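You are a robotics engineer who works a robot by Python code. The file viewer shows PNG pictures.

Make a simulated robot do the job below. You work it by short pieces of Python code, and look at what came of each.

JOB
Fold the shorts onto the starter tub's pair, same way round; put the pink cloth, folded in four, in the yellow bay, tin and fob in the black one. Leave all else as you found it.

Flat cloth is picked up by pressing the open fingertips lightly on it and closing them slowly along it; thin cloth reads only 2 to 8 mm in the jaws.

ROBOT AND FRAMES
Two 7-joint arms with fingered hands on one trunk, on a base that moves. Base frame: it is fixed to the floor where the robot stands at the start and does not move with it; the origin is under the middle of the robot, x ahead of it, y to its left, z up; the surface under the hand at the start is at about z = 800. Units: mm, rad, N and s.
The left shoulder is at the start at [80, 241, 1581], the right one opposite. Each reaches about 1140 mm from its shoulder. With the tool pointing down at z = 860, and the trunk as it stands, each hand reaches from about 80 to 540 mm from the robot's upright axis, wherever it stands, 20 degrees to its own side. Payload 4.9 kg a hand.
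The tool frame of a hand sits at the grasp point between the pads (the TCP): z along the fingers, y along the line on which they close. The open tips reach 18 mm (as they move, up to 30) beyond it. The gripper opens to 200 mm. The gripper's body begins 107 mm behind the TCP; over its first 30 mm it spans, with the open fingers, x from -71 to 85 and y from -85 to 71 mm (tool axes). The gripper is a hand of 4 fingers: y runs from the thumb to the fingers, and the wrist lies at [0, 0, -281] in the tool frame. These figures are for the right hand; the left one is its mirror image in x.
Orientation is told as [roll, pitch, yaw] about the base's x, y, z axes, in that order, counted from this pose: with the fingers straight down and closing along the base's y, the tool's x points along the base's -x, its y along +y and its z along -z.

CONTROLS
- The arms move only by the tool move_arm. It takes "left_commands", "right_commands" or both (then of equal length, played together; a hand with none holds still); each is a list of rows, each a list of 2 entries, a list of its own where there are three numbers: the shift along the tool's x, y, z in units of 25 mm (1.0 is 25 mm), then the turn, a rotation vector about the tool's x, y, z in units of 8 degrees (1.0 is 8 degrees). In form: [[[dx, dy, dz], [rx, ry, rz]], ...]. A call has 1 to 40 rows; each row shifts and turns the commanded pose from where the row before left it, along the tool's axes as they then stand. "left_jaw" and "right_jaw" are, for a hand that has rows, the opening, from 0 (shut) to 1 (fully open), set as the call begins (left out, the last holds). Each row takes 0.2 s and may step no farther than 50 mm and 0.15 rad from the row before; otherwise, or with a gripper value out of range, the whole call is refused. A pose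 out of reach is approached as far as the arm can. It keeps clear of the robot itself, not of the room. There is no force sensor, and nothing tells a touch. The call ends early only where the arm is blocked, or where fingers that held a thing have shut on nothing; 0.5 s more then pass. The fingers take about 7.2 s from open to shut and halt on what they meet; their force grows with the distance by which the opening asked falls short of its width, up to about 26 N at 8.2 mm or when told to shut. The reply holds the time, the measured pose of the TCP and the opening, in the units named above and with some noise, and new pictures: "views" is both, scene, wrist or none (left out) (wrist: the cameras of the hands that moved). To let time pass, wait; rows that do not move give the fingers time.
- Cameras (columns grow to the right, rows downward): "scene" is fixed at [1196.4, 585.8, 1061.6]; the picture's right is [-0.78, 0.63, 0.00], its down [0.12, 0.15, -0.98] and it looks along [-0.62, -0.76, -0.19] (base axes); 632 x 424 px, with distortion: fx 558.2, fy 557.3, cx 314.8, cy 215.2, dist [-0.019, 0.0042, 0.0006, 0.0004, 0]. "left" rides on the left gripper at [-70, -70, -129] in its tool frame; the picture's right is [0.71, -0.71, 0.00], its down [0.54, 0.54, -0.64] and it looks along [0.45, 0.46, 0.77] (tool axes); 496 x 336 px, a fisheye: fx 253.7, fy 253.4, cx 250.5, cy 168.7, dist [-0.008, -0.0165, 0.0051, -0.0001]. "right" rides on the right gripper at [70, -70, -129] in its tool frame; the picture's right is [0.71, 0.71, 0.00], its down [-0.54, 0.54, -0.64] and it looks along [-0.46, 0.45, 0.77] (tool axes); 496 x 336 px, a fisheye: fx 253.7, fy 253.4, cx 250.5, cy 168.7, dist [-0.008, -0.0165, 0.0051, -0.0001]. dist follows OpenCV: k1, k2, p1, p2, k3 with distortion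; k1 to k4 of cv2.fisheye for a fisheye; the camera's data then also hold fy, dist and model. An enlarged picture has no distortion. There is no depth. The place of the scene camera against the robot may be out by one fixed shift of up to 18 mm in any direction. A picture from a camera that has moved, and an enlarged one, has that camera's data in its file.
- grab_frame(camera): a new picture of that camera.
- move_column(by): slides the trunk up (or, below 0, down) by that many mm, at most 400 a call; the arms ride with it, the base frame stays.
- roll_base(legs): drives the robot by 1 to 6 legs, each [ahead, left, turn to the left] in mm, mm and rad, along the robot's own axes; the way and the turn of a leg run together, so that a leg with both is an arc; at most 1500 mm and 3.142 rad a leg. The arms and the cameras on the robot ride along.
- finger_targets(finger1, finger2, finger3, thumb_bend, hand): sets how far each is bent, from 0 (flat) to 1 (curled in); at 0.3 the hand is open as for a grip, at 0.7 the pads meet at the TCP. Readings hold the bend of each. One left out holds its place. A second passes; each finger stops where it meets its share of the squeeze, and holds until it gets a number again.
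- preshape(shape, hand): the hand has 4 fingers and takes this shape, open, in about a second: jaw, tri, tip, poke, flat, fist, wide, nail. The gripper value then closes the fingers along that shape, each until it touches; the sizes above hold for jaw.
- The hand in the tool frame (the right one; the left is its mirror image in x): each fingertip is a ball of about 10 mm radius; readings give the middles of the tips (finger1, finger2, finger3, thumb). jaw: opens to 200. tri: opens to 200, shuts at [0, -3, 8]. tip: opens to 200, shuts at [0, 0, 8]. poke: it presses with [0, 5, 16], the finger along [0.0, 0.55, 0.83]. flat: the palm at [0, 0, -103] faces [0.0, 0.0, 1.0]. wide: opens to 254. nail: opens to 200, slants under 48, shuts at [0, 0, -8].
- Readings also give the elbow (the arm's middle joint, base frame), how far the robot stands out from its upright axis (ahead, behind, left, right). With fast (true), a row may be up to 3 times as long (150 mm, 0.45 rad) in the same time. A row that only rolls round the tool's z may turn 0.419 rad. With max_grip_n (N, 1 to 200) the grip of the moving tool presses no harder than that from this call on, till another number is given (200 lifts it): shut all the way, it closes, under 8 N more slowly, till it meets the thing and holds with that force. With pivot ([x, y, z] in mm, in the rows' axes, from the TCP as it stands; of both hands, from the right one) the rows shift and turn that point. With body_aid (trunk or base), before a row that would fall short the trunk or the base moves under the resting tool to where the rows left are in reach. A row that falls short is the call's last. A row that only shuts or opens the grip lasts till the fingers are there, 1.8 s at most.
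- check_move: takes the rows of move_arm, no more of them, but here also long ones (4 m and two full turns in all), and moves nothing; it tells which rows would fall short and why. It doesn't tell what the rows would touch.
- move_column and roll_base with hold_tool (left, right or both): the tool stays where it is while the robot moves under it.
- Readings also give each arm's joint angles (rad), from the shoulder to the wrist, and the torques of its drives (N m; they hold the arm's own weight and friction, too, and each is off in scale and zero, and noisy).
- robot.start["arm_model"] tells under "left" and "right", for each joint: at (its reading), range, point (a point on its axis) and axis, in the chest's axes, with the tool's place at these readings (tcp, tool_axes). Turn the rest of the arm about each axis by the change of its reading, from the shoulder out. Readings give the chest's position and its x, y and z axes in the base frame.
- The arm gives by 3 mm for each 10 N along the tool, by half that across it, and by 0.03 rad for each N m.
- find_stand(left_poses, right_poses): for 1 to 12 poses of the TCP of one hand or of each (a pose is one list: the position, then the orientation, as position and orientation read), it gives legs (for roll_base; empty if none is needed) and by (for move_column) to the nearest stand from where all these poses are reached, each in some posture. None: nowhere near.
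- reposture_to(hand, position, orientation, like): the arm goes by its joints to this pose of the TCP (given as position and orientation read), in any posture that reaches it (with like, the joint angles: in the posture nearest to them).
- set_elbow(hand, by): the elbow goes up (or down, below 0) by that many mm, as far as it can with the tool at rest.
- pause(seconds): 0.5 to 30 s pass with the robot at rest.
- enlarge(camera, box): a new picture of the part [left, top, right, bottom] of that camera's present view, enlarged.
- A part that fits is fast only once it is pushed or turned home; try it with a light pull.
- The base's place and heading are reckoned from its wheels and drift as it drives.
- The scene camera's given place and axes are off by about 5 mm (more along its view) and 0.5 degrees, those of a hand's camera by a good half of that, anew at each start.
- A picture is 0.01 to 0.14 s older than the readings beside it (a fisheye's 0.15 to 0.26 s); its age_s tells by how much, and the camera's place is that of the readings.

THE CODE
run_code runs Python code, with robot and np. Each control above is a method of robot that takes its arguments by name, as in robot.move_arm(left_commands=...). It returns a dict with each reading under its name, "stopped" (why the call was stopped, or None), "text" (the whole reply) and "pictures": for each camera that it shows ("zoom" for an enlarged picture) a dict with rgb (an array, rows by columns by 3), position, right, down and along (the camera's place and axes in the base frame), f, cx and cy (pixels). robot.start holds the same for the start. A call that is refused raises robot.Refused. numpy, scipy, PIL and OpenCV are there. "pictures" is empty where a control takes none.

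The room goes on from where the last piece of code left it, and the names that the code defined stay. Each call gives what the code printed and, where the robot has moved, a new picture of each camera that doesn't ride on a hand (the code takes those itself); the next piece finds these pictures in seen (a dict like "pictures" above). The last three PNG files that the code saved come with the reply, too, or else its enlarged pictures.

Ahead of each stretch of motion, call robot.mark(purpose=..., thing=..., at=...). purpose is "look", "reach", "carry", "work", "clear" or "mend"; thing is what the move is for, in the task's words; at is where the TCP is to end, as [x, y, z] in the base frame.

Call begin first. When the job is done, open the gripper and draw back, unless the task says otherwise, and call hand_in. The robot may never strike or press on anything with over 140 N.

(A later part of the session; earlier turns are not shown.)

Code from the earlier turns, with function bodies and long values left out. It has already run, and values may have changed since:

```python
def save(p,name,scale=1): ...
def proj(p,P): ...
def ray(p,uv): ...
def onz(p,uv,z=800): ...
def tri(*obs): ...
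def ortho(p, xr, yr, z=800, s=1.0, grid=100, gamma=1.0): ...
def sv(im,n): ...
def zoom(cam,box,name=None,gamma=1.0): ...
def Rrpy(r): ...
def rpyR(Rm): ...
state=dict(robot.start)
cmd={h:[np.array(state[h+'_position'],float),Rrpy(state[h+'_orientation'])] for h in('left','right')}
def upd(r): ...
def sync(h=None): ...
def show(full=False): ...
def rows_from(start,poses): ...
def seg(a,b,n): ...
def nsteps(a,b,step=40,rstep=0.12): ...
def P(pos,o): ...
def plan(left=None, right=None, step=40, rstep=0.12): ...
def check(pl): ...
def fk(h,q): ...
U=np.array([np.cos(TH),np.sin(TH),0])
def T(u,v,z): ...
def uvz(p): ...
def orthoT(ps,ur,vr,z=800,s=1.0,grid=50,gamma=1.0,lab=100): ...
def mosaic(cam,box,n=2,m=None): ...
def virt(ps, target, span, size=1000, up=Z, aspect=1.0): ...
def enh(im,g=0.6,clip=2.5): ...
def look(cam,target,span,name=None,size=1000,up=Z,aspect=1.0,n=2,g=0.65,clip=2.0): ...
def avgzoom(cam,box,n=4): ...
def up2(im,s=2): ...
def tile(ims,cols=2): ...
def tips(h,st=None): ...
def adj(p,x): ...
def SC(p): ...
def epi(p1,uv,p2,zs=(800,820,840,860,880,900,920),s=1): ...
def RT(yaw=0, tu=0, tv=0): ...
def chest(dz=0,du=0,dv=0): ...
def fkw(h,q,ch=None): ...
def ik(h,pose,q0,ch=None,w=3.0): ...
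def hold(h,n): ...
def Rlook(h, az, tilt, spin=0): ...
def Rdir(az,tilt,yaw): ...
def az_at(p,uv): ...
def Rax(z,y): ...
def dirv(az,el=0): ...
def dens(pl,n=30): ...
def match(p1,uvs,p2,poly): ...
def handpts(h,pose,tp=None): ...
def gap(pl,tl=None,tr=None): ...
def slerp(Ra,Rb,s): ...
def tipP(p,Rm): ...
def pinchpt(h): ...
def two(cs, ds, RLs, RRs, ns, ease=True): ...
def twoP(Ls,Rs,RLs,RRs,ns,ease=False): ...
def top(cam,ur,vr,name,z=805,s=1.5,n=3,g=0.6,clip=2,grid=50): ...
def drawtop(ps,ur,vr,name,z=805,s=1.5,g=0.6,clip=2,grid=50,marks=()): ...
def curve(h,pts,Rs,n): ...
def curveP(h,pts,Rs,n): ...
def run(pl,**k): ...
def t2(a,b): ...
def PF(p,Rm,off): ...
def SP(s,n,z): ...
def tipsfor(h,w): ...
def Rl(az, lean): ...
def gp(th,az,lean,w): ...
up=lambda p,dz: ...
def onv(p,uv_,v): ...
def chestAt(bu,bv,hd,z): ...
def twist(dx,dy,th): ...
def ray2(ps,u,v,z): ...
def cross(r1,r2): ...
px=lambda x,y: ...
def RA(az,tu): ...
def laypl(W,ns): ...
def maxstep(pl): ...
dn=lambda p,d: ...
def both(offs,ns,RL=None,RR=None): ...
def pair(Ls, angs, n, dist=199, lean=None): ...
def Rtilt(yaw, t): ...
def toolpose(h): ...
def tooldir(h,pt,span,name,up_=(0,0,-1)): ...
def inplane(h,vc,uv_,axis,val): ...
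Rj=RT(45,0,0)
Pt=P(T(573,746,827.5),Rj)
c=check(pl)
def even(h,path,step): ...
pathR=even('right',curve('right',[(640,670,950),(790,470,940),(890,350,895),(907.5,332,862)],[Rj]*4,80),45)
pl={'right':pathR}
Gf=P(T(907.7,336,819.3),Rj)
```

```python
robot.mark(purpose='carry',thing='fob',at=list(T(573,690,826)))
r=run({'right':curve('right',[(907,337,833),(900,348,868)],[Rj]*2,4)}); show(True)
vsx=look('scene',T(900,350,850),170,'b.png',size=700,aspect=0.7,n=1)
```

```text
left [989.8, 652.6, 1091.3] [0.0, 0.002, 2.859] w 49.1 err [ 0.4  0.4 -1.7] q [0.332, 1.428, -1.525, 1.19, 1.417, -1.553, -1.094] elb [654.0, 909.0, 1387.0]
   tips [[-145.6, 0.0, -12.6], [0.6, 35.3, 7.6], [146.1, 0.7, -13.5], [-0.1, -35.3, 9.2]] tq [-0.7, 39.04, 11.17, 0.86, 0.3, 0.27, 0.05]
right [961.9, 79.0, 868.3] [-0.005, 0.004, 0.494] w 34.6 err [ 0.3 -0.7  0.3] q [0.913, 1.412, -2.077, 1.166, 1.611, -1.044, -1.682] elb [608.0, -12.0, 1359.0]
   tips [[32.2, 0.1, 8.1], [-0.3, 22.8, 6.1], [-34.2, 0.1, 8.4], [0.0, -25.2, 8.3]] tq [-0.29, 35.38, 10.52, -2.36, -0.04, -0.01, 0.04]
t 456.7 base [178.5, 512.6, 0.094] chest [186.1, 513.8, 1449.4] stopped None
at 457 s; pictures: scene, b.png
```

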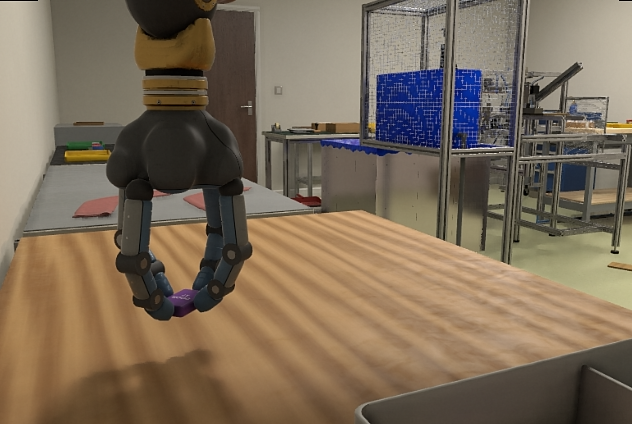

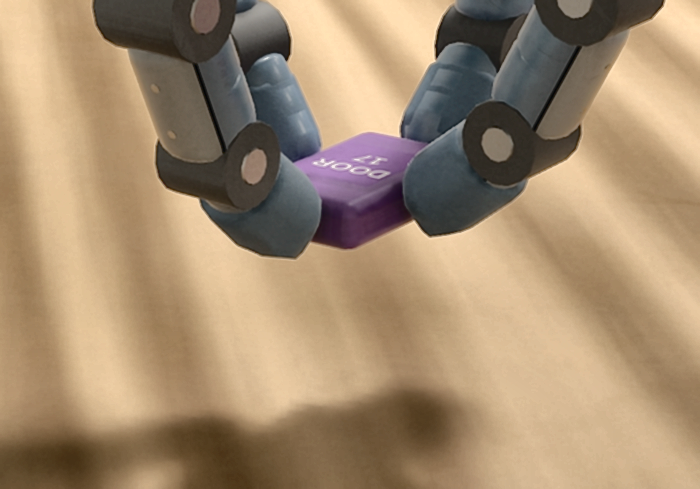

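```python
Pf=P(T(573,690,826.0),Rj)
pathR=even('right',curve('right',[(800,470,935),(650,625,950),(578,686,925),(573,690,885)],[Rj]*4,80),42)
pathR+=seg(pathR[-1],up(Pf,12),3)+seg(up(Pf,12),Pf,2)
pl={'right':pathR}; c=check(pl); print(c[:20],len(pathR),maxstep(pl),min(gap(pl)))
print([tuple(np.round(uvz(p[0])).astype(int).tolist()) for p in pathR])
if c.startswith('every'):
    r=run(pl); show(True)
    vR=look('right',T(576,710,825),220,'a.png',size=800,up=U)
    vL=look('left',T(576,710,830),260,'b.png',size=800,up=U)
```

```text
every row is in reac 21 (np.float64(41.3), 0) 141
[(890, 362, 878), (876, 379, 890), (860, 400, 903), (840, 423, 917), (818, 450, 928), (793, 478, 937), (765, 508, 944), (737, 538, 948), (708, 567, 950), (680, 596, 951), (652, 623, 950), (625, 648, 947), (600, 669, 940), (579, 685, 926), (571, 691, 904), (573, 690, 885), (573, 690, 869), (573, 690, 854), (573, 690, 838), (573, 690, 832), (573, 690, 826)]
left [989.6, 653.3, 1091.5] [0.002, 0.002, 2.857] w 49.1 err [ 0.2  1.1 -1.5] q [0.33, 1.426, -1.525, 1.189, 1.415, -1.553, -1.094] elb [655.0, 908.0, 1388.0]
   tips [[-145.6, 0.0, -12.6], [0.6, 35.3, 7.6], [146.1, 0.7, -13.5], [-0.1, -35.3, 9.2]] tq [0.32, 37.46, 11.44, 0.71, 0.34, 0.46, -0.03]
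right [746.3, 501.4, 827.3] [0.0, 0.0, 0.494] w 36.1 err [1.8 1.3 1.3] q [0.485, 1.349, -2.168, 1.763, 1.187, -1.051, -0.517] elb [693.0, 151.0, 1329.0]
   tips [[32.2, 0.1, 8.1], [-0.3, 22.8, 6.1], [-34.2, 0.1, 8.4], [0.6, -24.6, 8.4]] tq [-0.19, 25.27, 9.09, 3.01, -0.27, 0.18, 0.05]
t 461.2 base [178.5, 512.5, 0.094] chest [185.7, 515.6, 1450.1] stopped None
at 461 s; pictures: scene, a.png, b.png
```

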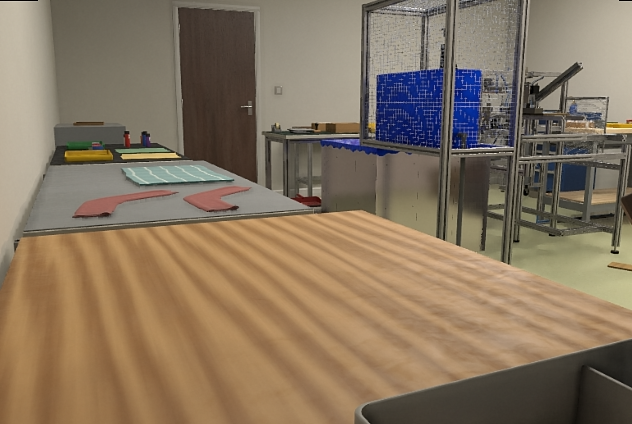

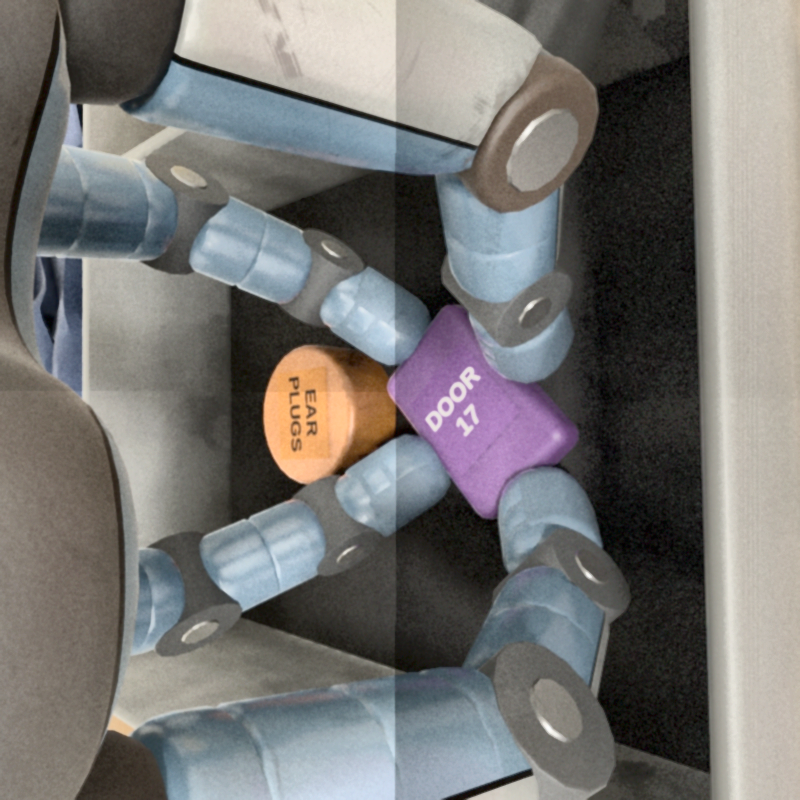

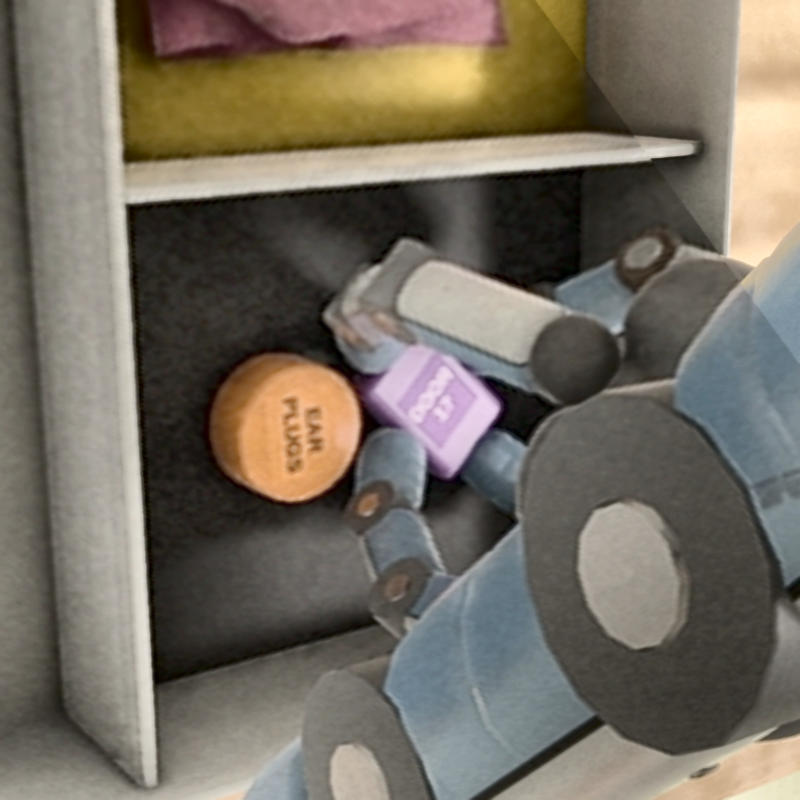

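```python
robot.mark(purpose='clear',thing='fob',at=list(T(610,600,1080)))
r=run({'right':[Pf]*3+seg(Pf,P(T(573,691,915),Rj),4)},rj=0.275); show()
pathR=even('right',curve('right',[(585,665,1000),(610,600,1080)],[Rj]*2,30),40)
r=run({'right':pathR},rj=0.5); show()
psR=top('right',(460,880),(590,1230),'a.png',z=820,s=1.7)
psL=top('left',(460,880),(590,1230),'b.png',z=820,s=1.7)
vR=look('right',T(660,1000,835),460,'c.png',size=1000,aspect=0.7)
```

```text
left [989.8, 653.2, 1091.2] [0.002, 0.002, 2.857] w 49.1 err [ 0.4  1.  -1.8] q [0.33, 1.426, -1.525, 1.19, 1.415, -1.553, -1.094] elb [654.0, 908.0, 1388.0]
right [745.7, 501.9, 913.8] [0.0, 0.0, 0.494] w 54.6 err [ 0.9  0.8 -1.2] q [0.525, 1.464, -2.079, 1.904, 1.278, -1.134, -0.496] elb [699.0, 132.0, 1383.0]
t 464.5 base [178.5, 512.5, 0.094] chest [186.1, 515.5, 1449.9] stopped None
left [989.9, 652.6, 1091.2] [0.0, 0.002, 2.859] w 49.1 err [ 0.5  0.4 -1.8] q [0.328, 1.428, -1.525, 1.187, 1.417, -1.553, -1.094] elb [655.0, 908.0, 1387.0]
right [755.4, 403.6, 1079.2] [-0.002, 0.002, 0.496] w 99.3 err [ 0.8  0.2 -0.8] q [0.791, 1.733, -1.892, 2.128, 1.536, -1.215, -0.651] elb [647.0, 30.0, 1509.0]
t 466.4 base [178.5, 512.5, 0.094] chest [185.7, 514.5, 1449.4] stopped None
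at 466 s; pictures: scene, a.png, b.png, c.png
```

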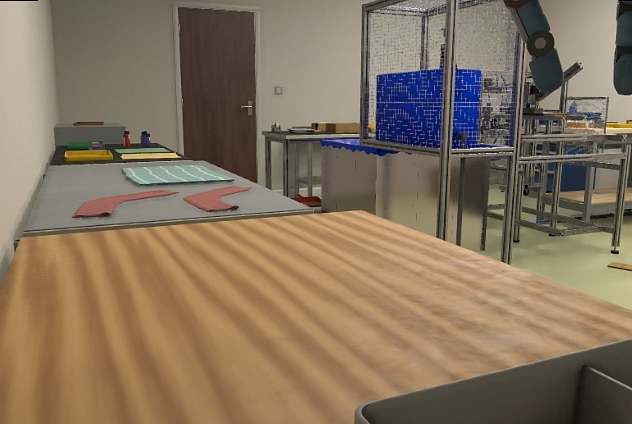

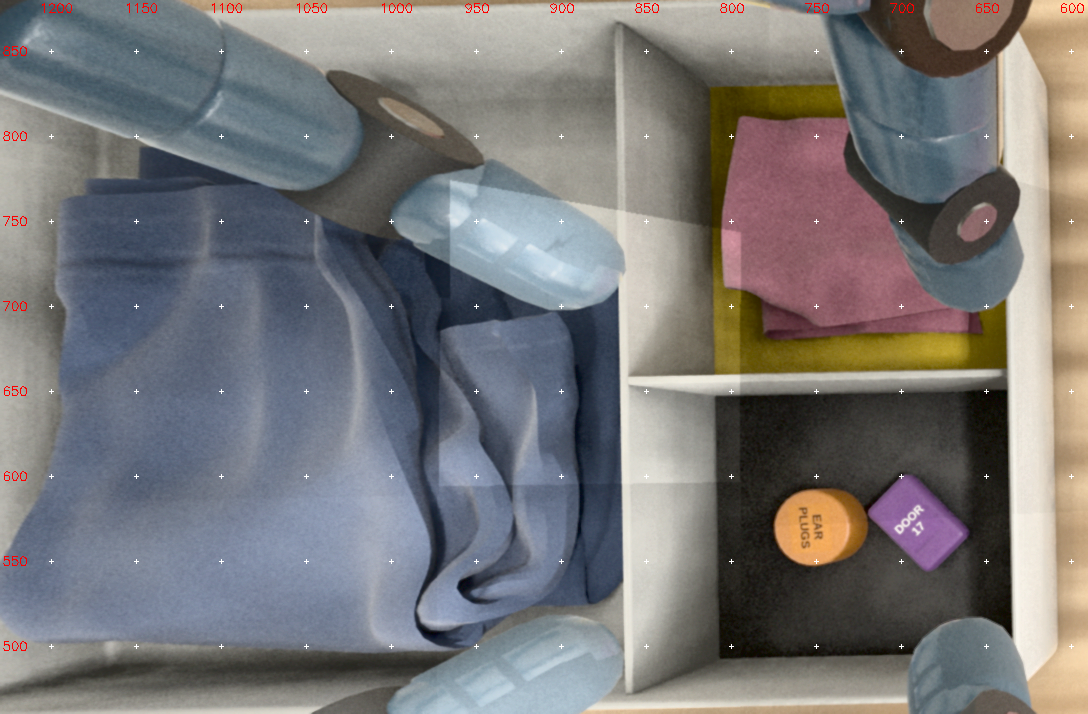

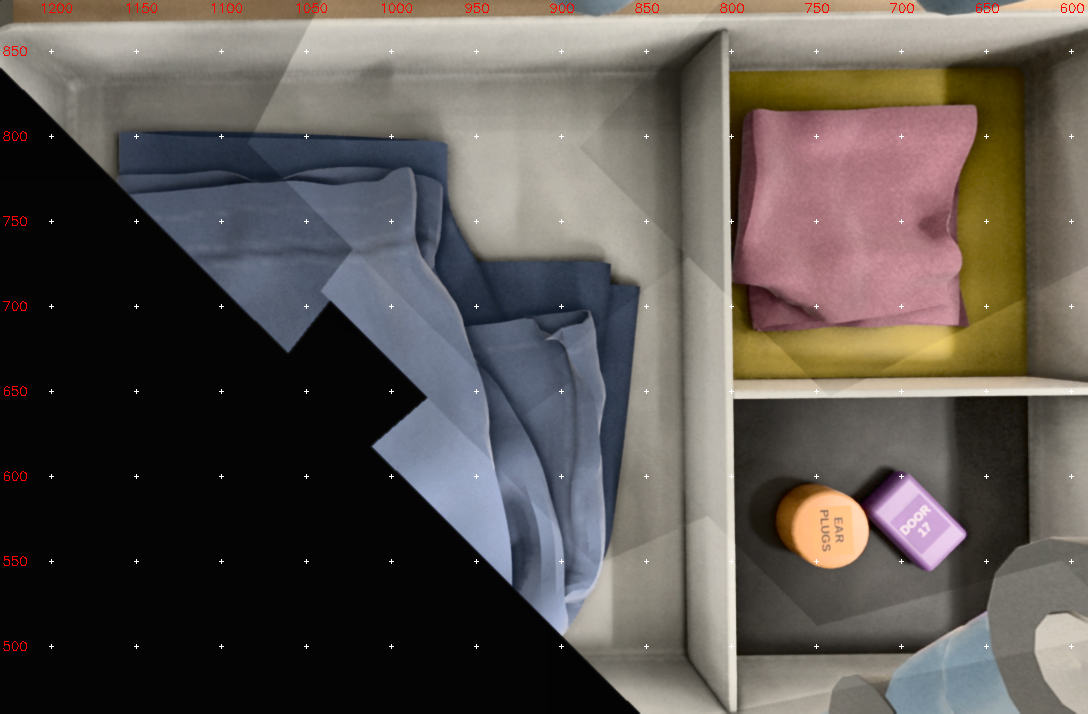

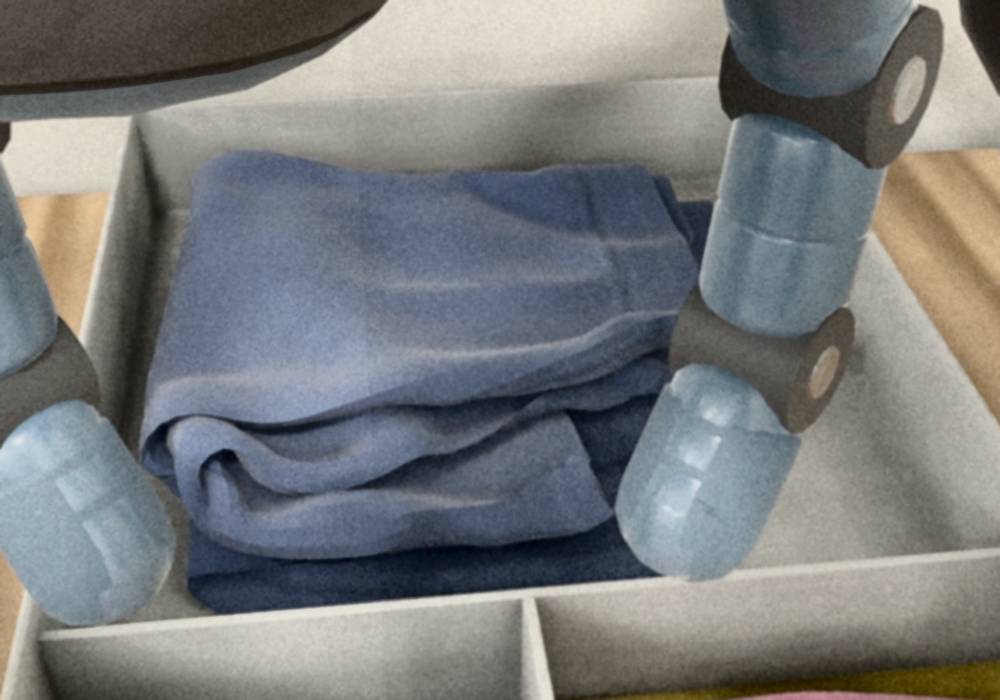

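```python
vL=look('left',T(640,950,840),340,'a.png',size=900,up=U)
vR2=look('right',T(620,950,840),300,'b.png',size=1000,aspect=0.7)
print(np.round(uvz(vL['position'])),np.round(uvz(vR2['position'])))
# highest silhouette points along the left edge (v about 1150)
for uv_ in ((245,152),(440,173),(620,165)): print(onv(vR,uv_,1145))
```

```text
[ 695.  975. 1221.] [ 609.  502. 1209.]
[ 540. 1145.  866.]
[ 642. 1145.  848.]
[ 740. 1145.  847.]
at 466 s; pictures: a.png, b.png
```

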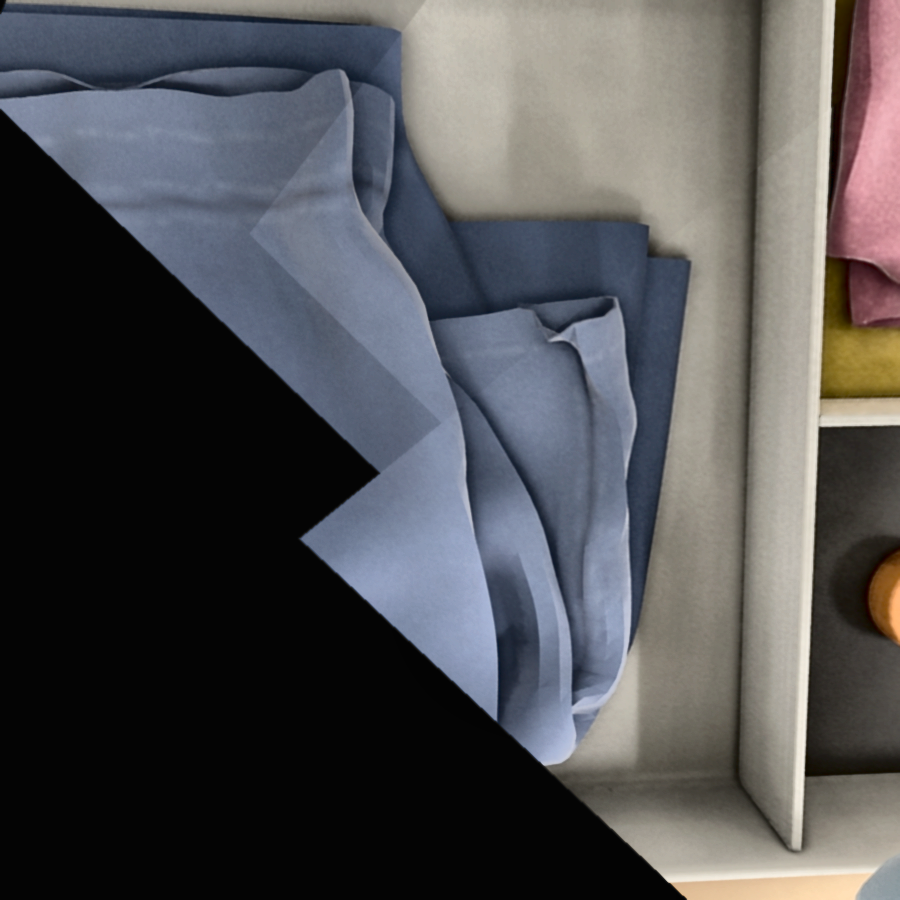

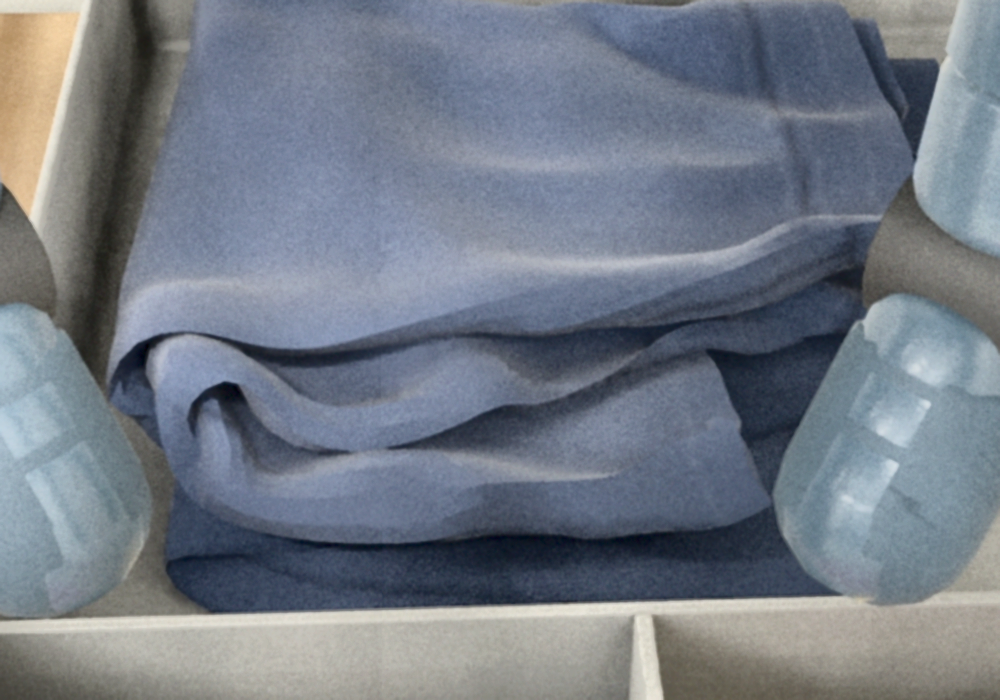

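Request:
hand_in()

```text
Handed in.
```

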